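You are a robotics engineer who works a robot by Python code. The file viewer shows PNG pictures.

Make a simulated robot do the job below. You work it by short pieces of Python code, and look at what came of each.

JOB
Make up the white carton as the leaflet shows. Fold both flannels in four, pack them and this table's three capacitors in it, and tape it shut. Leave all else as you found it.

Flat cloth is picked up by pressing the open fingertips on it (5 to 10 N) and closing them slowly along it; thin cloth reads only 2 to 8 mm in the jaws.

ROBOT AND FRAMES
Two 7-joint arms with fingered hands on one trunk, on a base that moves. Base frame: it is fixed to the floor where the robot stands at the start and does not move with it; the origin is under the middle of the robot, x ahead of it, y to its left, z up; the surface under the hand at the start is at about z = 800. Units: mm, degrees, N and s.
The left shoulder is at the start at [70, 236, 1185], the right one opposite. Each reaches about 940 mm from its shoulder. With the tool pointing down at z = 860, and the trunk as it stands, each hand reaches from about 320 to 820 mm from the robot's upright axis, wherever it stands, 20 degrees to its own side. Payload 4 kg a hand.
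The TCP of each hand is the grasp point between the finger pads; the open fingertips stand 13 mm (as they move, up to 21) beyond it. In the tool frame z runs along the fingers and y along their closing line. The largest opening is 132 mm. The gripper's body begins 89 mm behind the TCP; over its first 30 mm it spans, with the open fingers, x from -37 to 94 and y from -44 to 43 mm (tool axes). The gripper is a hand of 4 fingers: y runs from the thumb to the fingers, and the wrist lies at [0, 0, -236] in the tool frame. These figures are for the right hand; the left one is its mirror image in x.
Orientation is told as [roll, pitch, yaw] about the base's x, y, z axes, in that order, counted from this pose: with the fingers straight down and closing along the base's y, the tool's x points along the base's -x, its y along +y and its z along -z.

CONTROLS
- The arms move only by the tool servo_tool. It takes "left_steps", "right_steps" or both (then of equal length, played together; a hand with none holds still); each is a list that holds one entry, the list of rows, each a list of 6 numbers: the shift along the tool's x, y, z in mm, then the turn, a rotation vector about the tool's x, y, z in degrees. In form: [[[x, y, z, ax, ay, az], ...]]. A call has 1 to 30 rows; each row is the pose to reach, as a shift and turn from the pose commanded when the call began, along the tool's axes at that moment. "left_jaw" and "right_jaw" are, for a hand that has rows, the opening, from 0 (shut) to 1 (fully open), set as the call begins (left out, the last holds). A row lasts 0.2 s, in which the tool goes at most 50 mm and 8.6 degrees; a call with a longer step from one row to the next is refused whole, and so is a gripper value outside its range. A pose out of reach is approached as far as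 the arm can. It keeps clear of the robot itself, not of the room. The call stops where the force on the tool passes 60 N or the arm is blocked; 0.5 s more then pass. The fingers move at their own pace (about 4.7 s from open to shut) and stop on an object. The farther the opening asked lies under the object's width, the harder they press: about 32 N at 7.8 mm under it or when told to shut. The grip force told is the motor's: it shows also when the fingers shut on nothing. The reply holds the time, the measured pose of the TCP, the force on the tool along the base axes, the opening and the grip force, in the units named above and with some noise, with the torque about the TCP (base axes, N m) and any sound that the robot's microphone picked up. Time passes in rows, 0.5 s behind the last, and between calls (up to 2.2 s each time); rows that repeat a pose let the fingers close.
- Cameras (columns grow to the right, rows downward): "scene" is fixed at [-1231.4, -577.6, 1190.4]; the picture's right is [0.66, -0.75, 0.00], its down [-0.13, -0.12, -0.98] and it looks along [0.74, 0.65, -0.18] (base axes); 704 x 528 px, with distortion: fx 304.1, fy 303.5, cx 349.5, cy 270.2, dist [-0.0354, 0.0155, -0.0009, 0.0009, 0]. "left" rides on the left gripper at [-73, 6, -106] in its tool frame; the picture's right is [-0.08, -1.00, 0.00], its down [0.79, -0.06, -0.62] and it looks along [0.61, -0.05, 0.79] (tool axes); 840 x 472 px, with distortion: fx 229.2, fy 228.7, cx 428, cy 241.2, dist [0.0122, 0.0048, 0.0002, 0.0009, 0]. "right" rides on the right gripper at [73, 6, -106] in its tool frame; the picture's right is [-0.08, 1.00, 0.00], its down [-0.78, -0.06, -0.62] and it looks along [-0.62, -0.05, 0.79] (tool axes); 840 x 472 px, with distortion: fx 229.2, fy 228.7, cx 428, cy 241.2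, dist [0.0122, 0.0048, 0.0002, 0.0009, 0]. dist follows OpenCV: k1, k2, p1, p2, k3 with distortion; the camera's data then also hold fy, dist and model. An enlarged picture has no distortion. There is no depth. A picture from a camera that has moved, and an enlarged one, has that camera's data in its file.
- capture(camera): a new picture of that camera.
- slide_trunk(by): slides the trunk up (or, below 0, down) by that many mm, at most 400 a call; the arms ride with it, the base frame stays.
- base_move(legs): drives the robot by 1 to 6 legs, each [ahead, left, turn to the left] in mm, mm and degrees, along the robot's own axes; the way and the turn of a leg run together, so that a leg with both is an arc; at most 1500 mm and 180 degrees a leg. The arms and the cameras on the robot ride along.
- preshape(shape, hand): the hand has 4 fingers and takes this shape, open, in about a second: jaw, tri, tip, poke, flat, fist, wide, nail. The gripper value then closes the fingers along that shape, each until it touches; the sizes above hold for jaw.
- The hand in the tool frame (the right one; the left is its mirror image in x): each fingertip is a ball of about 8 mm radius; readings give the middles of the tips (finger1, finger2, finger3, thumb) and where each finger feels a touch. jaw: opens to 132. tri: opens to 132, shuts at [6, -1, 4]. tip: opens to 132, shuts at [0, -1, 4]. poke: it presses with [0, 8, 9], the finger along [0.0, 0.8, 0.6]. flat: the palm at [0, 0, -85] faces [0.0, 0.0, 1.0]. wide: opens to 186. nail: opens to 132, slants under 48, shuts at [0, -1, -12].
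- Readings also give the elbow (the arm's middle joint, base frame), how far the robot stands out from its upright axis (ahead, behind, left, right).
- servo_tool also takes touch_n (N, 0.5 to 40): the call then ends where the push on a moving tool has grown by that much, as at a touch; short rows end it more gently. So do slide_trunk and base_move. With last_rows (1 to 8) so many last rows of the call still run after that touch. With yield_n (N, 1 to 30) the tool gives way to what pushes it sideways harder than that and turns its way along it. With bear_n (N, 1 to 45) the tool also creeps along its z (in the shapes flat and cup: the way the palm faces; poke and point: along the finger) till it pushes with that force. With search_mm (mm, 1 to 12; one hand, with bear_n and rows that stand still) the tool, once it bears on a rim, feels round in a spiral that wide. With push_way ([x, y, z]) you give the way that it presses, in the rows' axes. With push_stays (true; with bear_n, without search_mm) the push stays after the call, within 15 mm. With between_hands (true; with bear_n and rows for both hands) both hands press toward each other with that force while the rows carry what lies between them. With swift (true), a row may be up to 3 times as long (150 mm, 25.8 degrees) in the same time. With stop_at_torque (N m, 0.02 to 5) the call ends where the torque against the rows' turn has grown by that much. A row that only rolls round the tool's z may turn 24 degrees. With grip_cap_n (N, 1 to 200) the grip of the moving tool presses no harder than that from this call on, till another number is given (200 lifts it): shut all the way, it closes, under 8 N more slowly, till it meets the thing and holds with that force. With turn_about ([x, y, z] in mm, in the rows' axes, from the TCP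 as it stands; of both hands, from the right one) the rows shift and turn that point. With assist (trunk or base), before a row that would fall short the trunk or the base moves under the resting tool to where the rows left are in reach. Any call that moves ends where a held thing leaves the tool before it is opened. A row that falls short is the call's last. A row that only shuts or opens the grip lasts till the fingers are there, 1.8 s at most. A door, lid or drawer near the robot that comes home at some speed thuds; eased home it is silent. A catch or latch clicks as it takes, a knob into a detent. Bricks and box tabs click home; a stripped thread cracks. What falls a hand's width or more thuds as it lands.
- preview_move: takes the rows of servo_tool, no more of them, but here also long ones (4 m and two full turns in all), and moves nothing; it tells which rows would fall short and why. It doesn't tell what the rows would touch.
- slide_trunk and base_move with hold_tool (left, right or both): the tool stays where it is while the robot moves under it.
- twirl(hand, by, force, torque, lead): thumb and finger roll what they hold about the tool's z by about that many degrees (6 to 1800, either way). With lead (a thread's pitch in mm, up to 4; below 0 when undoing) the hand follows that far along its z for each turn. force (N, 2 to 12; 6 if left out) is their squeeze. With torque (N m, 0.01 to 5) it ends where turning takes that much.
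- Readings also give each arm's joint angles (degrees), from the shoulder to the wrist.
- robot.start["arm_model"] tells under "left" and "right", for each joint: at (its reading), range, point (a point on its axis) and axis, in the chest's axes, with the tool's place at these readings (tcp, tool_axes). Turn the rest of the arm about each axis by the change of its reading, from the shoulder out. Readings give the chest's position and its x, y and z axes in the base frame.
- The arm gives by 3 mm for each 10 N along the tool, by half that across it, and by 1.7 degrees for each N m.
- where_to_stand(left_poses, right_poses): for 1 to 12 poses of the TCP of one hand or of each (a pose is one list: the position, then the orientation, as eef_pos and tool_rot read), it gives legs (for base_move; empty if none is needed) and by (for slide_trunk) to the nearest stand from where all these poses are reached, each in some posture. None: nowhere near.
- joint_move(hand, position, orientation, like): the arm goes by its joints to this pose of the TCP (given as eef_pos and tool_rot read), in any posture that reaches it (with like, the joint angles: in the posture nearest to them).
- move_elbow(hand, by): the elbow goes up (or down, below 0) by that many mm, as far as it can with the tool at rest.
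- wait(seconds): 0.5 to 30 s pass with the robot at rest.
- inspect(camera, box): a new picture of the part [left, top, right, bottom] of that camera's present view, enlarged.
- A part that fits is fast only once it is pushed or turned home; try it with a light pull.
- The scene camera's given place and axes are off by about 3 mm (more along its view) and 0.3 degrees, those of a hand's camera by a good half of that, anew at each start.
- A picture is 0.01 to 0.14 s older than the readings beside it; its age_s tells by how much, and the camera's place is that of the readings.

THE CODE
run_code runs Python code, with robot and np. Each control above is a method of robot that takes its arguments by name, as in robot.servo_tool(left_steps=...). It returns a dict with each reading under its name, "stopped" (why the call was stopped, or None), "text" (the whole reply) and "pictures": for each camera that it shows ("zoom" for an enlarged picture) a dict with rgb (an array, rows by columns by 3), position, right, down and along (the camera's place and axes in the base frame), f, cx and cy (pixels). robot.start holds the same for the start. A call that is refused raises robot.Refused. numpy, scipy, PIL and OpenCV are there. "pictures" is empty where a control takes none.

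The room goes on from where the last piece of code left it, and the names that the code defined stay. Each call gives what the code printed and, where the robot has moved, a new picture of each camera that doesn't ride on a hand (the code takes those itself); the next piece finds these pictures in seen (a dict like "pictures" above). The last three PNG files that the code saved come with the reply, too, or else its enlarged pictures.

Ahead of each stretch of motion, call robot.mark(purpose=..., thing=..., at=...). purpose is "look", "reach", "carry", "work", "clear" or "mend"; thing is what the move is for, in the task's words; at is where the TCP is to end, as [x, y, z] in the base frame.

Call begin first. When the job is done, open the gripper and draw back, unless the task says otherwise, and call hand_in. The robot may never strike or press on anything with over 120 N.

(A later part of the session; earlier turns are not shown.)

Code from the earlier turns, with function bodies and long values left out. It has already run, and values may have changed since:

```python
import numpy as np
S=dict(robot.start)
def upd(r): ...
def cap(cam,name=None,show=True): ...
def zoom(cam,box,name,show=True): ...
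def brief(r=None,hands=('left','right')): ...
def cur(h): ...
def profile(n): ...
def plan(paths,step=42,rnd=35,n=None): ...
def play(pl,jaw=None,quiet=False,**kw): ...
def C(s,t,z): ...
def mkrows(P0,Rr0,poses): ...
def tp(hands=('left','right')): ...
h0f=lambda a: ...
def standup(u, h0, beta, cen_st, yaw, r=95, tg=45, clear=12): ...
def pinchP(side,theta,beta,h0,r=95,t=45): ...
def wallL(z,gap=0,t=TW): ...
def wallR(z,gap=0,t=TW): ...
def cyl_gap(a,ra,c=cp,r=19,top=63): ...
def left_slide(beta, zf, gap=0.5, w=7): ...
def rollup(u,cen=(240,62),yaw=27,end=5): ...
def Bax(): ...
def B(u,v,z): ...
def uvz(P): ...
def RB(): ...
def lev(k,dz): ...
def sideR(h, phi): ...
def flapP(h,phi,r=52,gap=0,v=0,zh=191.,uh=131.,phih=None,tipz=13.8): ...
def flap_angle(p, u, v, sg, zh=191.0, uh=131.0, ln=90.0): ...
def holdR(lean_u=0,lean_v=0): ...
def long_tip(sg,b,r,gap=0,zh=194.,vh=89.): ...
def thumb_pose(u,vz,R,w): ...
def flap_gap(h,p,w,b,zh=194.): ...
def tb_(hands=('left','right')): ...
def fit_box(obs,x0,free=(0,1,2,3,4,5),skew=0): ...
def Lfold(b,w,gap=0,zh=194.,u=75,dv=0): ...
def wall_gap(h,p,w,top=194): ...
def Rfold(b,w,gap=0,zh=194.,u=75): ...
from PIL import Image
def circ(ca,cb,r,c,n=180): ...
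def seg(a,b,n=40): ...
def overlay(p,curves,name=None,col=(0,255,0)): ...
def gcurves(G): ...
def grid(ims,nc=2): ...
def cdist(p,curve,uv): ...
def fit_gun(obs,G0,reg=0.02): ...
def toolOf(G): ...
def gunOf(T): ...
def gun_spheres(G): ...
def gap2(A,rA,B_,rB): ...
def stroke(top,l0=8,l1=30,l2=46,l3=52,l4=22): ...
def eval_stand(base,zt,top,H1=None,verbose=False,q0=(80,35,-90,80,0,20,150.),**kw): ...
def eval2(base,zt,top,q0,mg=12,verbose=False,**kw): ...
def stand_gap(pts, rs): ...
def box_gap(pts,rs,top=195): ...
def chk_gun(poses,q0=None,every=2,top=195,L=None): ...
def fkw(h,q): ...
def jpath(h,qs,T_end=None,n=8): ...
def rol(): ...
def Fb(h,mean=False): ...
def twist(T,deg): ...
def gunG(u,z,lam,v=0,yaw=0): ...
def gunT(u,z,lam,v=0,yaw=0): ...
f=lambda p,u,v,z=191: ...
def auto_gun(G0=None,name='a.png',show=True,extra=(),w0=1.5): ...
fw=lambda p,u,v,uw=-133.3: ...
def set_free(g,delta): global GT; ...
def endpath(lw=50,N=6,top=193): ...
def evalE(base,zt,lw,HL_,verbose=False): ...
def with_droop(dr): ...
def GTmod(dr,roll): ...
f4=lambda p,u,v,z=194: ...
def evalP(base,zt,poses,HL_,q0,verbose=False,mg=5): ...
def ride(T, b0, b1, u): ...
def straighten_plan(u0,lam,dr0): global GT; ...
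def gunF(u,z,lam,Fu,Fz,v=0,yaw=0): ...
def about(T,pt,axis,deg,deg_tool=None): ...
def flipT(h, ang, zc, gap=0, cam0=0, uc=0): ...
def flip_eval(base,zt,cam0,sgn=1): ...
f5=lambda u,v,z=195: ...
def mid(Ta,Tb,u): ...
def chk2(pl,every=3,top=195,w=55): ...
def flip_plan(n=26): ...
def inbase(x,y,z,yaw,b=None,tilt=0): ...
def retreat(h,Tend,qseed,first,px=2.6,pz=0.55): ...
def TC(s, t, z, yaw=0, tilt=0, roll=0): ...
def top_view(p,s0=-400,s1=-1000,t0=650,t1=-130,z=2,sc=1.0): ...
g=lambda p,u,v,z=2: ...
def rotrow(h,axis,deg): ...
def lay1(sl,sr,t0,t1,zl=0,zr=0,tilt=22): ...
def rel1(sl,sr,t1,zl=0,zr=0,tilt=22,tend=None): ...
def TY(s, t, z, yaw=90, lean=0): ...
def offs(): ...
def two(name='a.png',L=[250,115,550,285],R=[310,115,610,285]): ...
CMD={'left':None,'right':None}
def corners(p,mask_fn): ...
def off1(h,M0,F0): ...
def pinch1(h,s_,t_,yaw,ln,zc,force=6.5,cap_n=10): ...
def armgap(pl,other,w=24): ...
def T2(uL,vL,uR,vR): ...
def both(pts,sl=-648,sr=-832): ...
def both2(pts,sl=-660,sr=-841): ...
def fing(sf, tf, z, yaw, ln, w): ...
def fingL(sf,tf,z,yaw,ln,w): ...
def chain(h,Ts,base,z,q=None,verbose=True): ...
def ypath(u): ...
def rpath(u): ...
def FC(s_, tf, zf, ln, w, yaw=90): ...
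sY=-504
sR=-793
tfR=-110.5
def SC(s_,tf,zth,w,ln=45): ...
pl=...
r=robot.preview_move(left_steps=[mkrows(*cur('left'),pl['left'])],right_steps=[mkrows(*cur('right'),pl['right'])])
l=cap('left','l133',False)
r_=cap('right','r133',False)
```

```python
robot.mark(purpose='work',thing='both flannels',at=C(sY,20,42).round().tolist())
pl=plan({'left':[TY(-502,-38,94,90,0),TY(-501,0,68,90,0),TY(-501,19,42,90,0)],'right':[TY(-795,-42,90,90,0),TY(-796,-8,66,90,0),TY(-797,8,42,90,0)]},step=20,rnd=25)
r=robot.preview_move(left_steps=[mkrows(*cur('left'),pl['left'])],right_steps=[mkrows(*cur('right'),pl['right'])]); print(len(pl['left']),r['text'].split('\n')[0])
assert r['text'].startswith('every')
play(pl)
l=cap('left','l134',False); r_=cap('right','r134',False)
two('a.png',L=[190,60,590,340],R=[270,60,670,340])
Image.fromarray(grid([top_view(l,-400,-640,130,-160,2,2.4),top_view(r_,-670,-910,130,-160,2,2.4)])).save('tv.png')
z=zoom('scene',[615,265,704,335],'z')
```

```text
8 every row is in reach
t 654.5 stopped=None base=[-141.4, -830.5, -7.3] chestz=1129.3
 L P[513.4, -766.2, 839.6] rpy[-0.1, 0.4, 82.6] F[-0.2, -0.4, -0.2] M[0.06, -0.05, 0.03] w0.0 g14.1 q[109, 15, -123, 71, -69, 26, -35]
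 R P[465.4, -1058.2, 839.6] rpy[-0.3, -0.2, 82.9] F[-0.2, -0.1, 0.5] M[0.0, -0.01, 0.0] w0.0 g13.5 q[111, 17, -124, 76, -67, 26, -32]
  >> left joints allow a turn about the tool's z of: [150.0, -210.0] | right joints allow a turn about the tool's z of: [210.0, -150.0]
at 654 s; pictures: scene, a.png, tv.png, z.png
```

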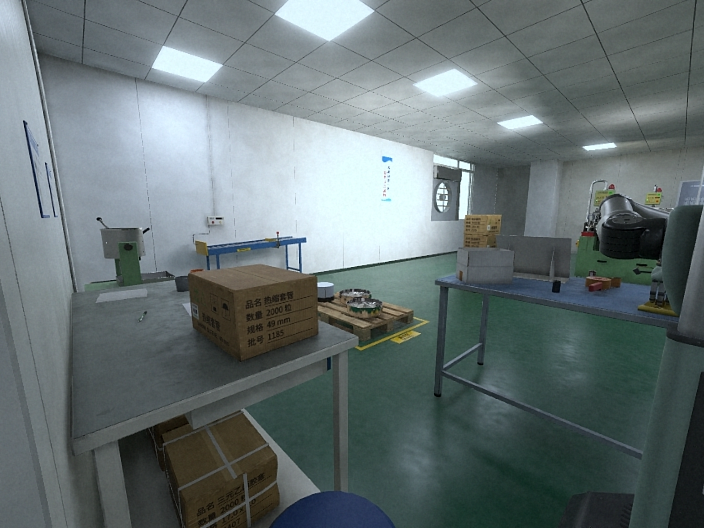

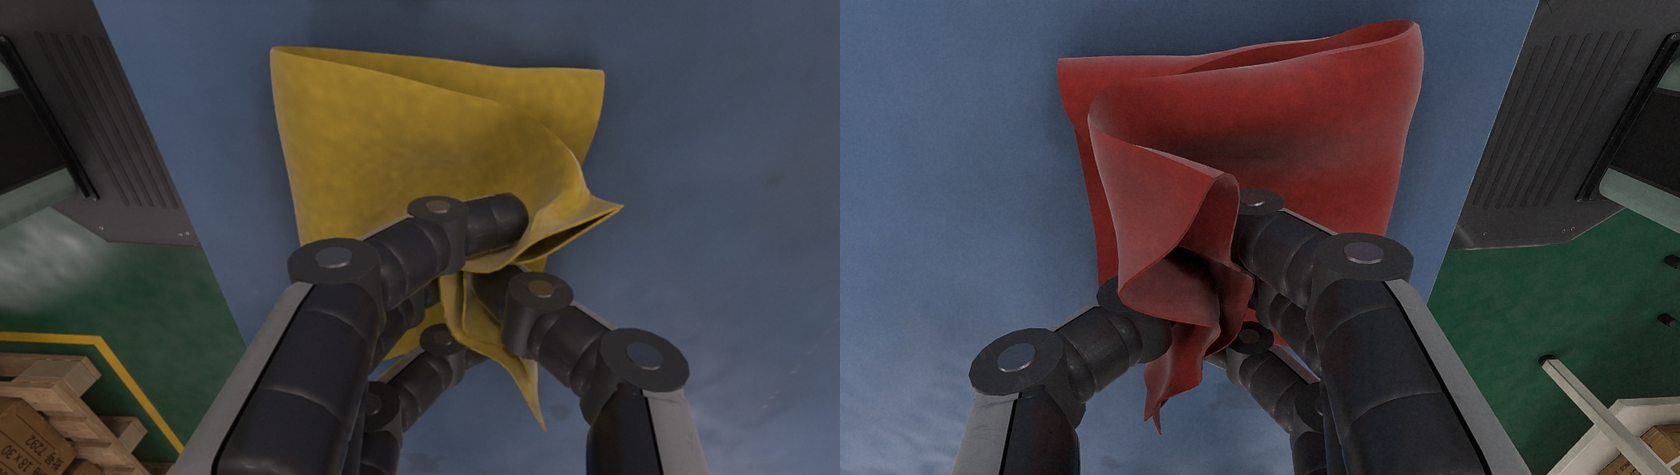

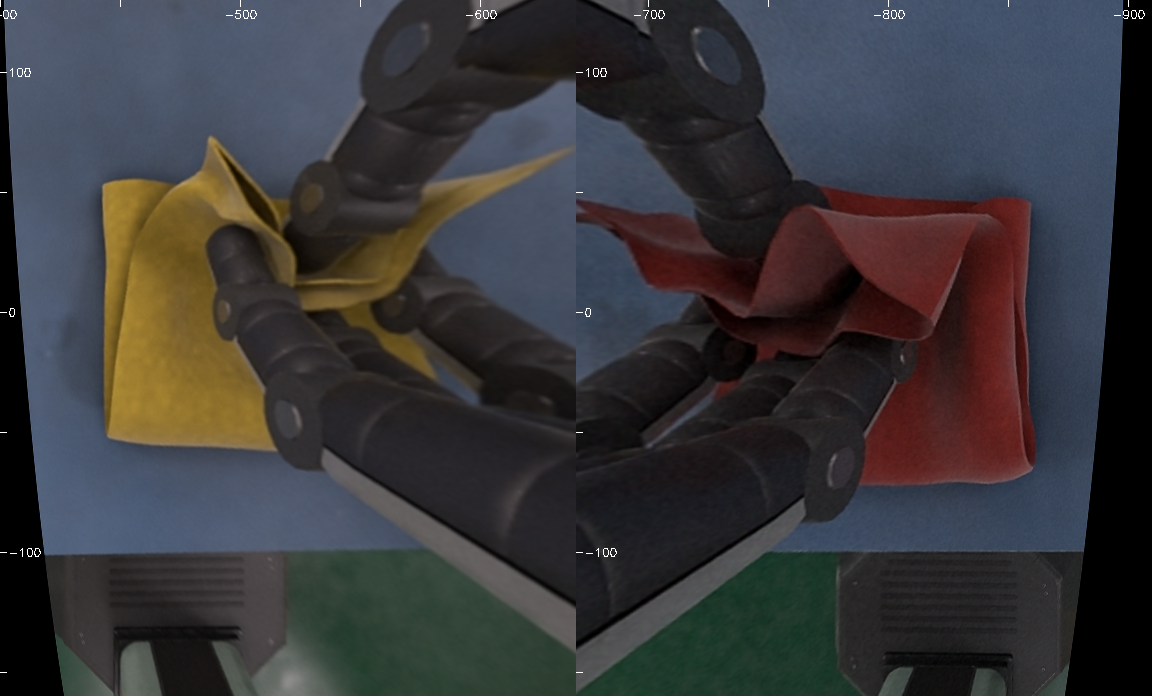

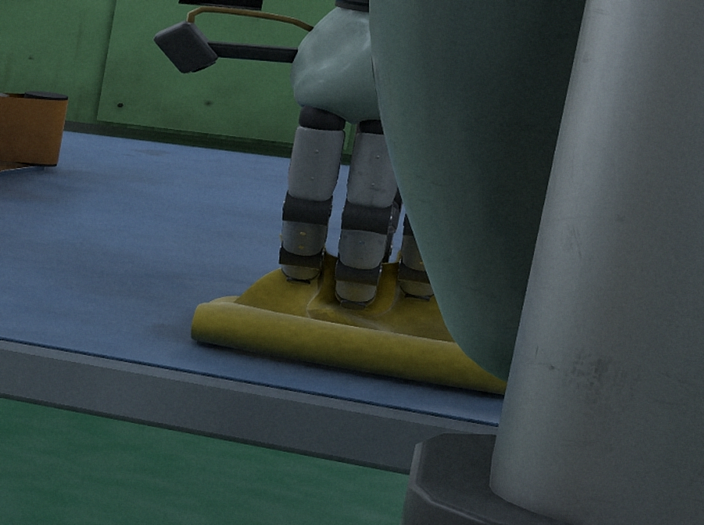

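```python
robot.mark(purpose='work',thing='both flannels',at=C(-501,68,25).round().tolist())
play({'left':[TY(-501,16,34,90,0),TY(-501,11,26,90,-2),TY(-501,9,23,90,-3)],'right':[TY(-797,7,35,90,0),TY(-797,5,28,90,-2),TY(-797,4,25.5,90,-3)]},quiet=True)
tl=[11,15,21,31,44,57,67,72]; 
play({'left':[TY(-501,t_,24,90,-3+i*0.6) for i,t_ in enumerate(tl)],'right':[TY(-797,t_-3+(i>4)*3,26,90,-3+i*0.6) for i,t_ in enumerate(tl)]},jaw={'left':22/132,'right':22/132})
l=cap('left','l135',False); r_=cap('right','r135',False)
two('a.png',L=[120,60,520,340],R=[340,60,740,340])
Image.fromarray(grid([top_view(l,-400,-640,130,-160,2,2.4),top_view(r_,-670,-910,130,-160,2,2.4)])).save('tv.png')
```

```text
t 658.3 stopped=None base=[-141.4, -830.5, -7.3] chestz=1129.2
 L P[565.6, -772.3, 821.9] rpy[-0.8, 0.3, 82.5] F[-0.3, -0.4, -0.3] M[0.05, -0.05, 0.02] w22.4 g0.0 q[104, 6, -129, 51, -67, 33, -43]
 R P[529.0, -1066.8, 824.3] rpy[-1.2, -0.1, 82.9] F[-0.1, -0.2, 0.5] M[0.04, 0.0, 0.0] w24.0 g0.1 q[105, 7, -131, 53, -65, 34, -41]
  >> left joints allow a turn about the tool's z of: [140.0, -230.0] | right joints allow a turn about the tool's z of: [230.0, -140.0]
at 658 s; pictures: scene, a.png, tv.png
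```

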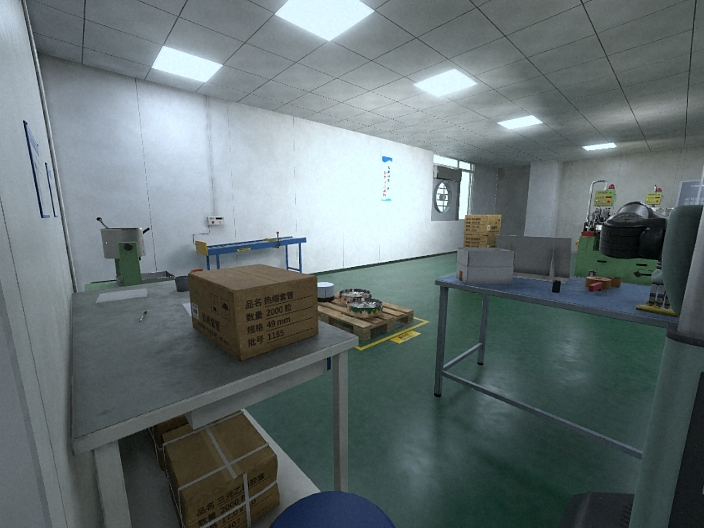

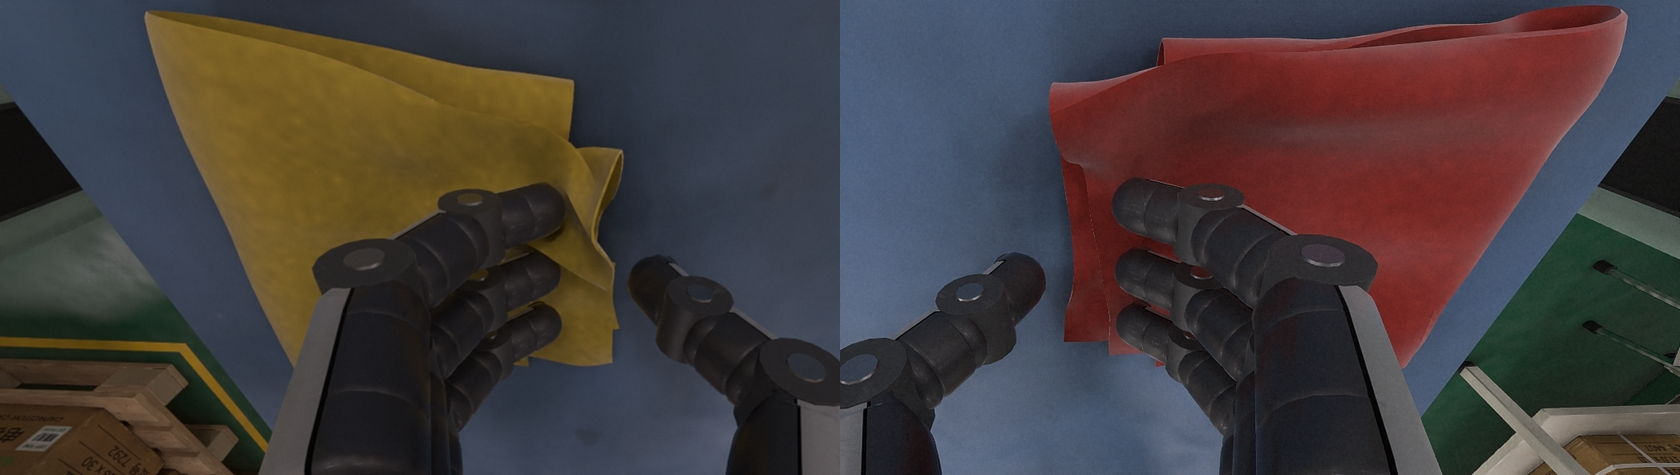

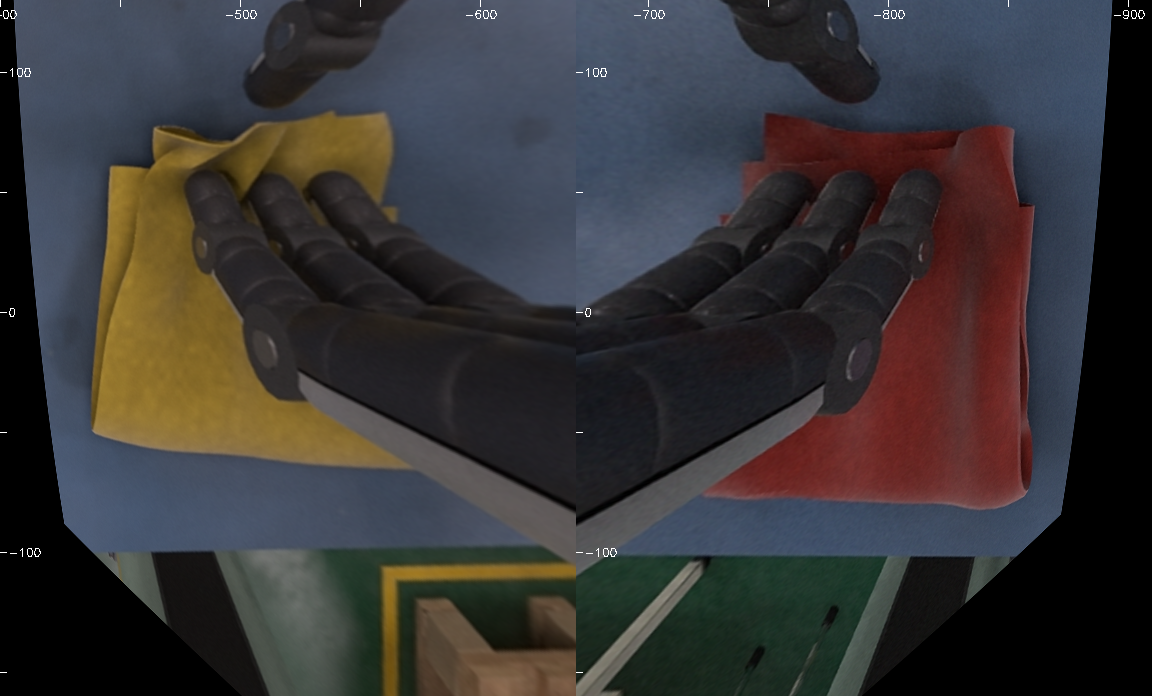

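```python
a=zoom('left',[330,100,470,260],'a',False); b_=zoom('right',[400,70,560,280],'b',False)
c=zoom('right',[380,300,520,400],'c',False); d=zoom('left',[320,300,460,400],'d',False)
Image.fromarray(np.vstack([grid([a['rgb'],b_['rgb']]),grid([c['rgb'],d['rgb']])])).save('a.png')
z=zoom('scene',[625,280,690,330],'z')
```

```text
at 658 s; pictures: a.png, z.png
```

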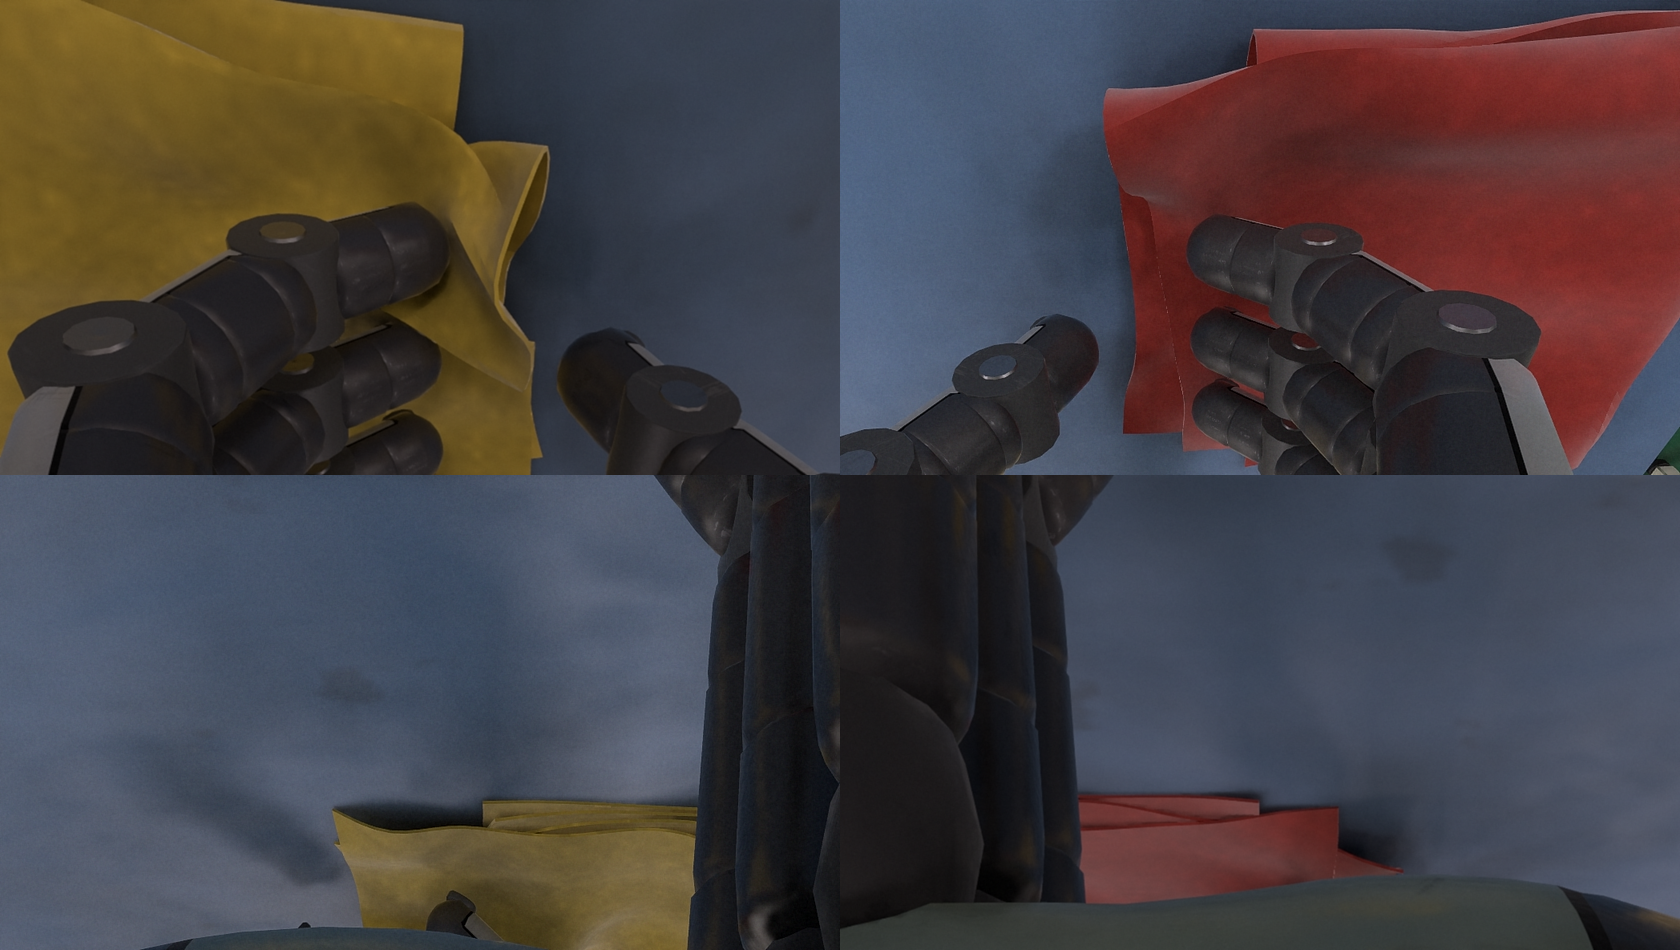

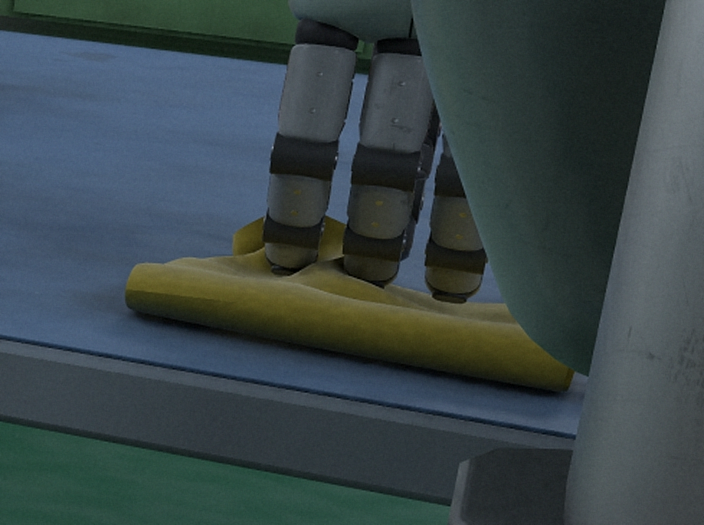

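```python
robot.mark(purpose='work',thing='both flannels',at=np.round(fing(-524,46,18,90,8,22)[0]).tolist())
CMD['left']=None; CMD['right']=None
pl=plan({'left':[fing(-510,60,36,90,4,22),fing(-524,73,32,90,8,22),fing(-524,73,22,90,8,22)],'right':[fing(-797,60,36,90,4,22),fing(-797,70,33,90,8,22),fing(-797,70,23,90,8,22)]},n=5,rnd=8)
r=robot.preview_move(left_steps=[mkrows(*cur('left'),pl['left'])],right_steps=[mkrows(*cur('right'),pl['right'])]); print(len(pl['left']),r['text'].split('\n')[0])
assert r['text'].startswith('every')
play(pl,quiet=True)
play({'left':[fing(-524,73,z_,90,8,22) for z_ in(19,18.5)]+[fing(-524,t_,18.5,90,8,22) for t_ in(71,65,58,51,46)],'right':[fing(-797,70,z_,90,8,22) for z_ in(20.5,20)]+[fing(-797,t_,20,90,8,22) for t_ in(68,62,55,49,44)]},bear_n=2.5); tp()
l=cap('left','l136',False); r_=cap('right','r136',False)
two('a.png',L=[120,40,520,340],R=[340,40,740,340])
Image.fromarray(grid([top_view(l,-400,-640,130,-160,2,2.4),top_view(r_,-670,-910,130,-160,2,2.4)])).save('tv.png')
z=zoom('scene',[625,280,690,330],'z')
```

```text
5 every row is in reach
t 661.7 stopped=None base=[-141.4, -830.5, -7.3] chestz=1129.2
 L P[558.6, -795.9, 816.1] rpy[-8.2, -0.3, 83.0] F[1.0, -0.1, 6.0] M[0.03, 0.06, 0.02] w22.0 g0.0 q[105, 11, -123, 65, -63, 19, -34]
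 R P[521.5, -1066.5, 817.6] rpy[-7.9, 0.1, 82.5] F[0.4, 0.2, 4.7] M[0.03, 0.06, -0.01] w23.6 g0.0 q[107, 14, -126, 68, -62, 20, -34]
  >> left joints allow a turn about the tool's z of: [150.0, -220.0] | right joints allow a turn about the tool's z of: [220.0, -150.0]
  left [-524.5   67.8   17.6] [[-501.2, 50.9, 9.7], [-524.4, 50.8, 10.3], [-547.0, 49.8, 10.6], [-524.9, 88.3, 17.7]]
  right [-797.7   65.2   19.1] [[-820.7, 47.2, 11.2], [-797.5, 48.7, 11.8], [-774.8, 46.8, 11.7], [-797.7, 86.6, 18.9]]
at 662 s; pictures: scene, a.png, tv.png, z.png
```

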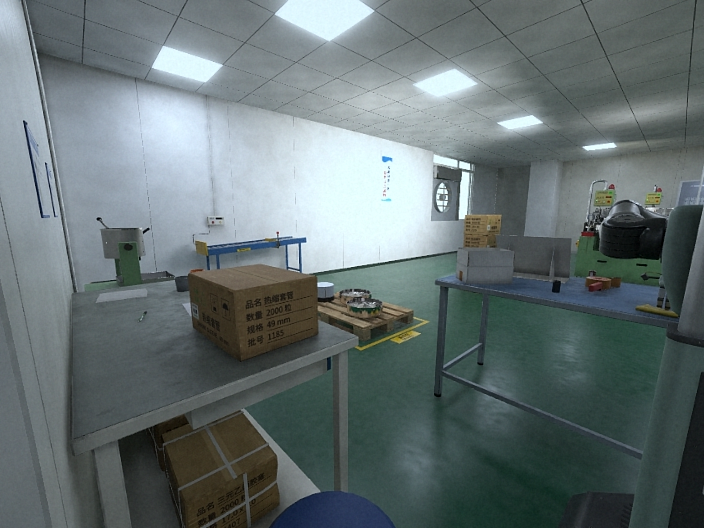

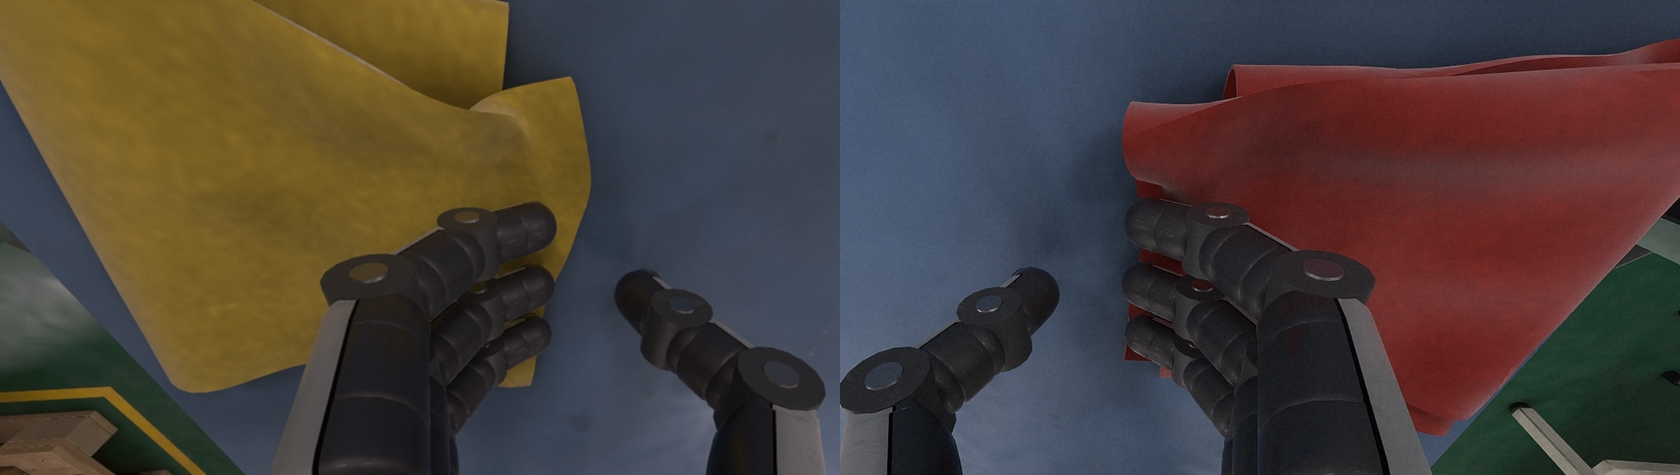

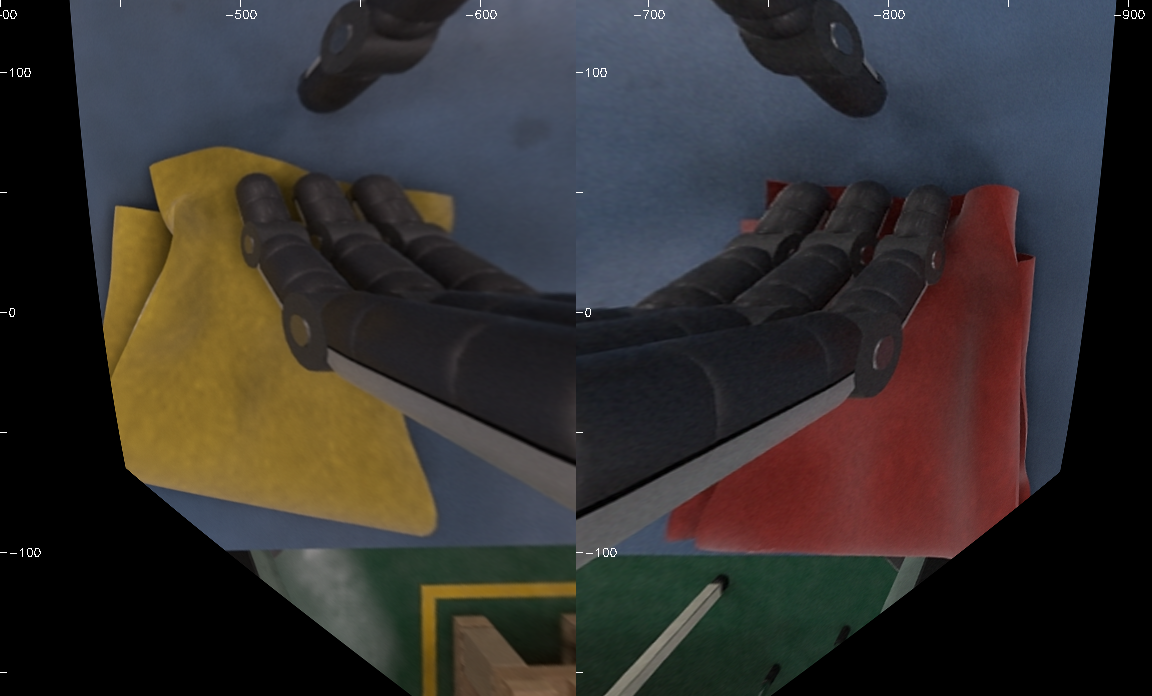

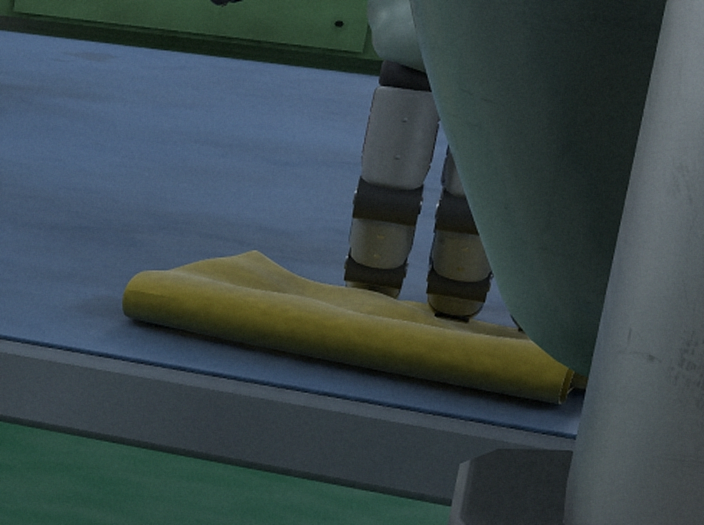

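```python
robot.mark(purpose='mend',thing='both flannels',at=C(-510,-8,18).round().tolist())
CMD['left']=None; CMD['right']=None
pl=plan({'left':[TY(-523,62,42,95,6),TY(-512,5,52,160,1),TY(-510,-8,42,175,0),TY(-510,-8,27,175,0)],'right':[TY(-797,60,44,85,6),TY(-795,-5,54,14,1),TY(-794,-16,44,-2,0),TY(-794,-16,29,-2,0)]},step=44,rnd=14)
r=robot.preview_move(left_steps=[mkrows(*cur('left'),pl['left'])],right_steps=[mkrows(*cur('right'),pl['right'])]); print(len(pl['left']),r['text'].split('\n')[0])
assert r['text'].startswith('every')
play(pl,jaw={'left':28/132,'right':28/132},quiet=True)
ML=np.array(S['left_moment']); FL=S['left_force'][2]; MR=np.array(S['right_moment']); FR=S['right_force'][2]
play({'left':[TY(-510,-8,z_,175,0) for z_ in(21,18,18)],'right':[TY(-794,-16,z_,-2,0) for z_ in(23,20,20)]},bear_n=4); tp(); print(off1('left',ML,FL),off1('right',MR,FR))
l=cap('left','l137',False); r_=cap('right','r137',False)
two('a.png',L=[200,60,660,340],R=[200,60,660,340])
Image.fromarray(grid([top_view(l,-400,-640,130,-130,6,2.4),top_view(r_,-670,-910,130,-130,6,2.4)])).save('tv.png')
```

```text
15 every row is in reach
t 666.3 stopped=None base=[-141.4, -830.5, -7.3] chestz=1128.8
 L P[484.0, -771.5, 814.1] rpy[0.1, 0.3, 167.8] F[0.4, 0.0, 8.8] M[-0.03, 0.03, 0.02] w28.8 g0.0 q[106, 19, -118, 78, -70, 19, 54]
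 R P[440.8, -1051.6, 816.5] rpy[0.3, -0.3, -9.2] F[-0.2, 0.4, 6.1] M[0.12, 0.03, 0.0] w28.0 g0.0 q[106, 22, -116, 81, -71, 17, 62]
  >> left joints allow a turn about the tool's z of: [240.0, -120.0] | right joints allow a turn about the tool's z of: [110.0, -250.0]
  left [-509.7   -9.2   15.6] [[-529.5, -34.4, 10.4], [-531.3, -10.9, 10.5], [-533.8, 12.3, 10.5], [-486.3, -6.8, 13.2]]
  right [-793.1  -16.8   18. ] [[-770.4, -39.2, 12.4], [-770.5, -16.6, 12.9], [-771.8, 6.4, 14.2], [-817.6, -17.5, 14.1]]
(-6.91999589002234, -6.28826953743387) (-19.725474526840166, 12.239574323620408)
at 666 s; pictures: scene, a.png, tv.png
```

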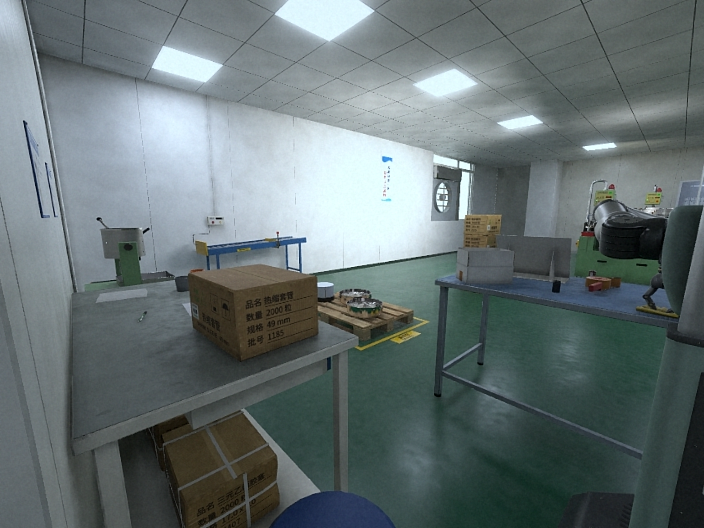

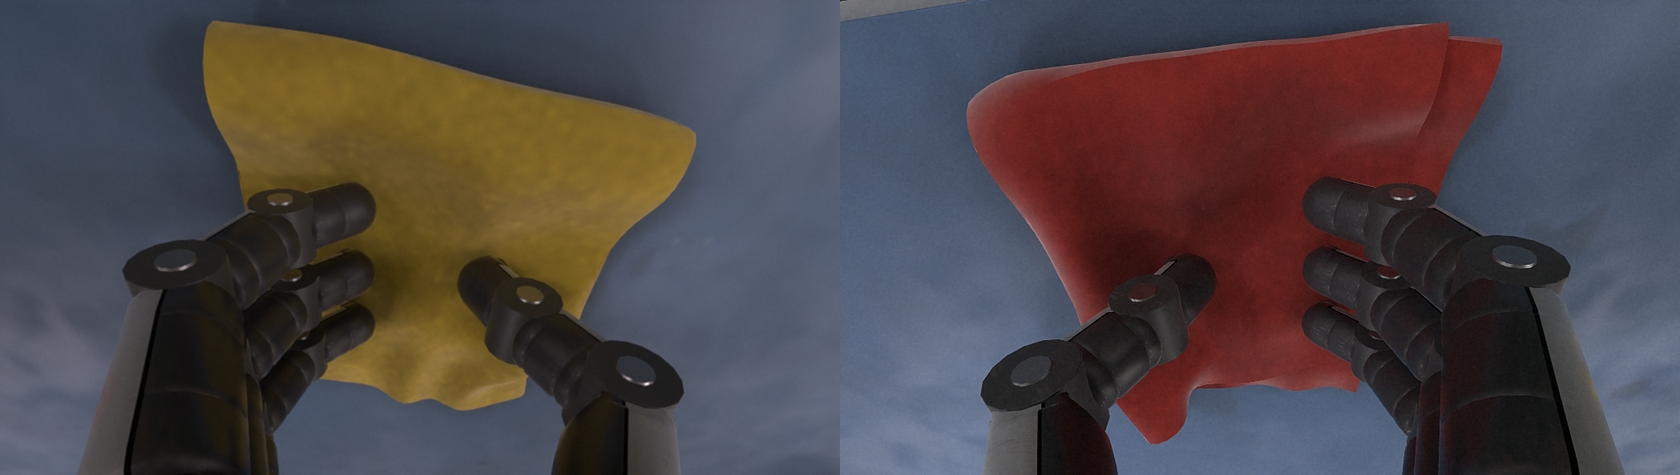

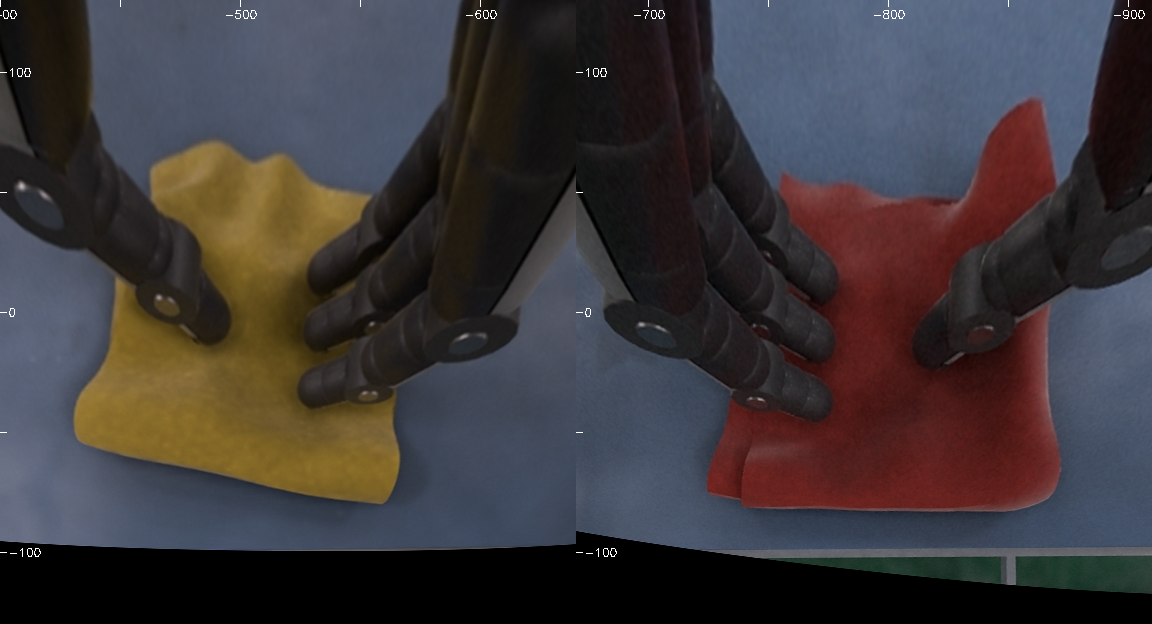

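```python
robot.mark(purpose='mend',thing='both flannels',at=C(-510,-8,16).round().tolist())
U=profile(12)[0]; print(np.round(np.diff(np.r_[0,U])*179,1))
r=upd(robot.servo_tool(left_steps=[[[0,0,0,0,0,float(175*u)] for u in U]],right_steps=[[[0,0,0,0,0,float(-179*u)] for u in U]],bear_n=4.5)); CMD['left']=None; CMD['right']=None; brief(r); tp()
l=cap('left','l138',False); r_=cap('right','r138',False)
two('a.png',L=[200,60,660,340],R=[200,60,660,340])
Image.fromarray(grid([top_view(l,-400,-640,130,-130,6,2.4),top_view(r_,-670,-910,130,-130,6,2.4)])).save('tv.png')
z=zoom('scene',[625,280,690,330],'z')
```

```text
[ 6.1 13.2 17.5 17.5 17.5 17.5 17.5 17.5 17.5 17.5 13.2  6.1]
t 669.3 stopped=None base=[-141.4, -830.5, -7.3] chestz=1128.7
 L P[484.5, -771.5, 815.5] rpy[0.0, -0.1, -6.9] F[-0.7, -0.4, 4.3] M[0.07, 0.0, 0.05] w26.8 g0.0 q[120, 8, -147, 85, -40, 34, -103]
 R P[440.4, -1052.3, 817.7] rpy[-0.2, 0.0, 170.0] F[-0.7, 0.3, 5.9] M[-0.04, 0.1, -0.04] w27.2 g0.1 q[120, 12, -144, 87, -44, 31, -103]
  >> left joints allow a turn about the tool's z of: [60.0, -300.0] | right joints allow a turn about the tool's z of: [290.0, -70.0]
  left [-509.7   -8.7   17. ] [[-487.7, 14.5, 11.9], [-488.1, -9.1, 11.9], [-488.3, -32.1, 12.2], [-533.7, -8.2, 12.7]]
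  right [-793.8  -17.1   19.2] [[-816.7, 5.1, 13.5], [-816.3, -17.5, 13.9], [-814.7, -40.5, 15.1], [-769.2, -16.0, 15.5]]
at 669 s; pictures: scene, a.png, tv.png, z.png
```

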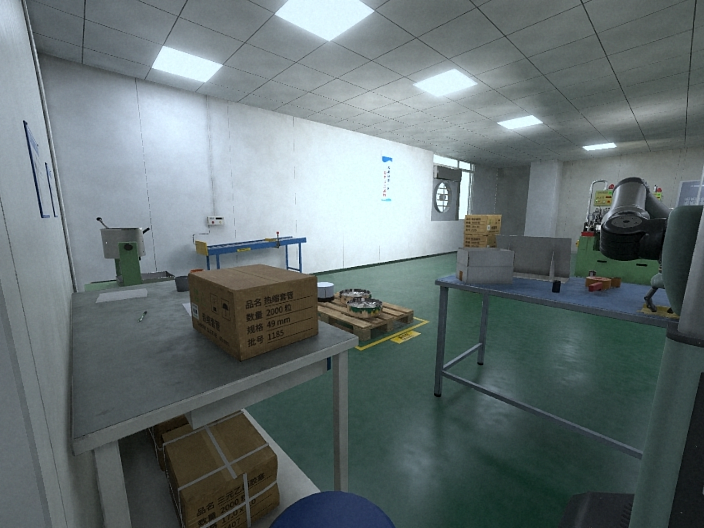

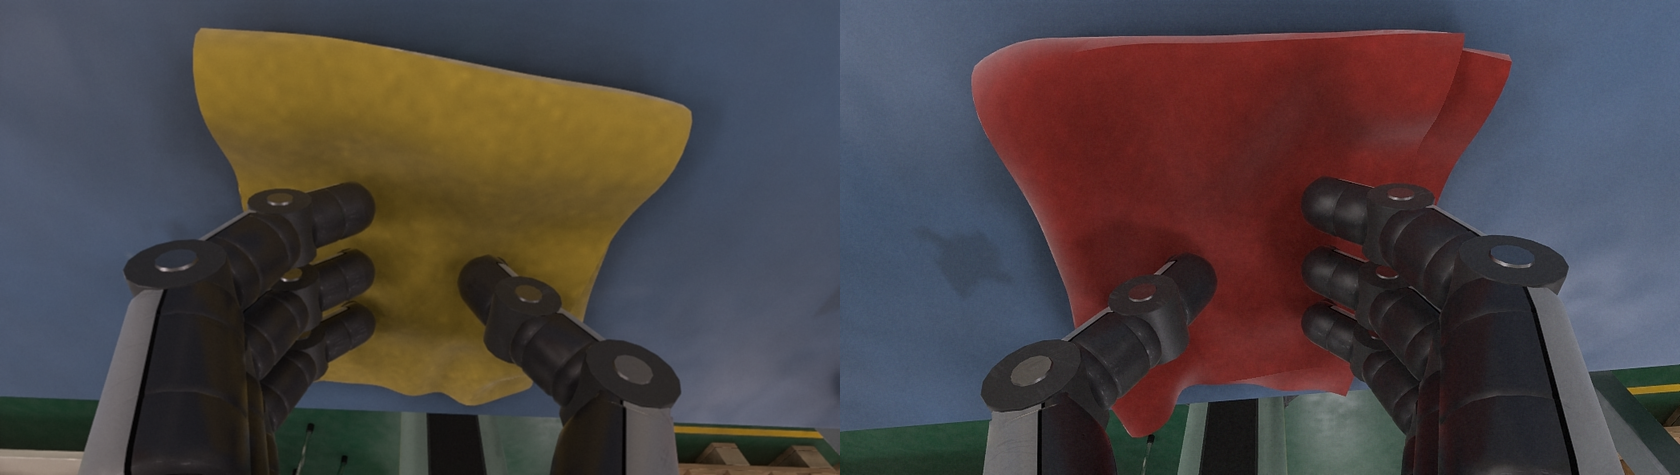

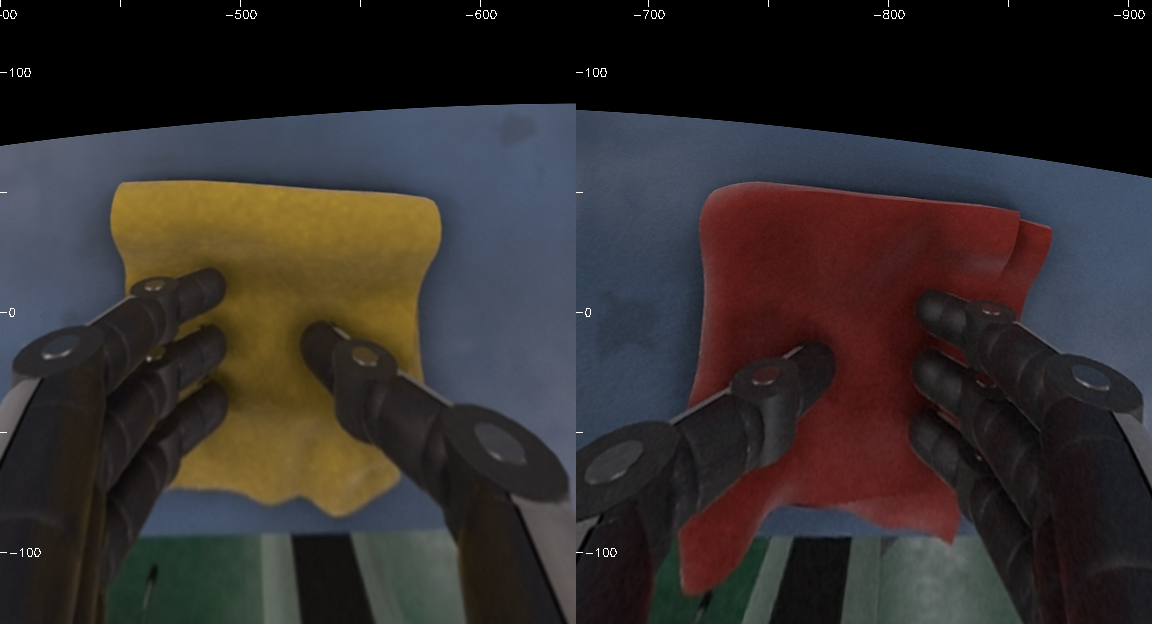

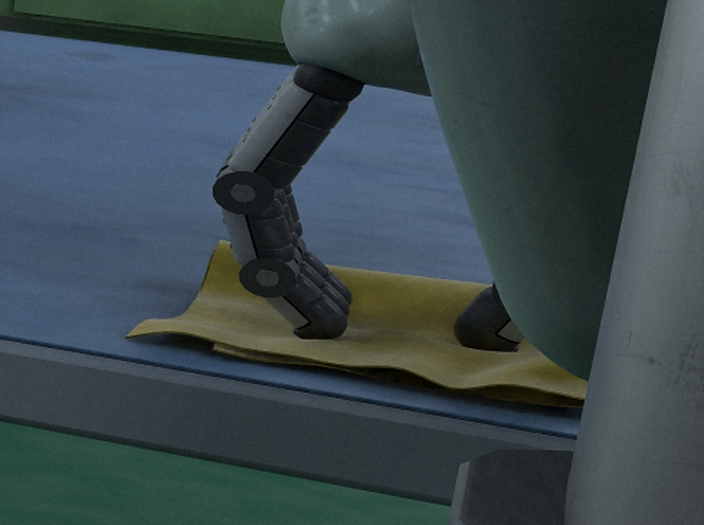

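```python
robot.mark(purpose='mend',thing='both flannels',at=C(-510,-52,17).round().tolist())
U=profile(5)[0]
play({'left':[TY(-510,-8.7-43*u,16.5,0.3+3*u,0) for u in U],'right':[TY(-794,-17-32*u,18.7,177.2+6*u,0) for u in U]},bear_n=4,quiet=True); tp()
sY=-510; sR=-786
robot.mark(purpose='reach',thing='both flannels',at=np.round(FC(sY,-134,-26,45,40)[0]).tolist())
pl=plan({'left':[TY(-510,-52,45,5,0),TY(-510,-100,80,80,8),FC(sY,-178,36,28,40)],'right':[TY(-794,-49,47,178,0),TY(-788,-98,82,100,8),FC(sR,-174,38,28,40)]},step=44,rnd=20)
r=robot.preview_move(left_steps=[mkrows(*cur('left'),pl['left'])],right_steps=[mkrows(*cur('right'),pl['right'])]); print(len(pl['left']),r['text'].split('\n')[0])
assert r['text'].startswith('every')
play(pl,jaw={'left':40/132,'right':40/132})
l=cap('left','l139',False); r_=cap('right','r139',False)
two('a.png',L=[330,50,670,330],R=[190,50,530,330])
Image.fromarray(grid([top_view(l,-400,-640,80,-160,4,2.8),top_view(r_,-670,-910,80,-160,4,2.8)])).save('tv.png')
```

```text
left [-509.7  -51.4   17.1] [[-486.8, -29.1, 11.8], [-488.1, -52.6, 11.9], [-487.6, -74.4, 11.3], [-533.6, -49.9, 12.9]]
  right [-793.9  -48.5   19.2] [[-814.5, -24.2, 13.8], [-816.3, -46.8, 14.1], [-817.7, -69.9, 14.2], [-769.3, -49.8, 15.3]]
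16 every row is in reach
t 674.3 stopped=None base=[-141.4, -830.5, -7.3] chestz=1129.1
 L P[337.9, -753.3, 850.3] rpy[-28.0, 0.0, 82.9] F[-0.2, -0.2, -0.3] M[0.02, -0.06, 0.04] w38.8 g0.1 q[118, 29, -119, 138, -70, -22, 15]
 R P[307.7, -1027.9, 852.9] rpy[-28.1, -0.4, 83.0] F[0.1, -0.8, 0.9] M[0.13, 0.1, 0.06] w40.0 g0.0 q[118, 31, -119, 138, -69, -22, 13]
  >> left joints allow a turn about the tool's z of: [190.0, -160.0] | right joints allow a turn about the tool's z of: [160.0, -180.0]
at 674 s; pictures: scene, a.png, tv.png
```

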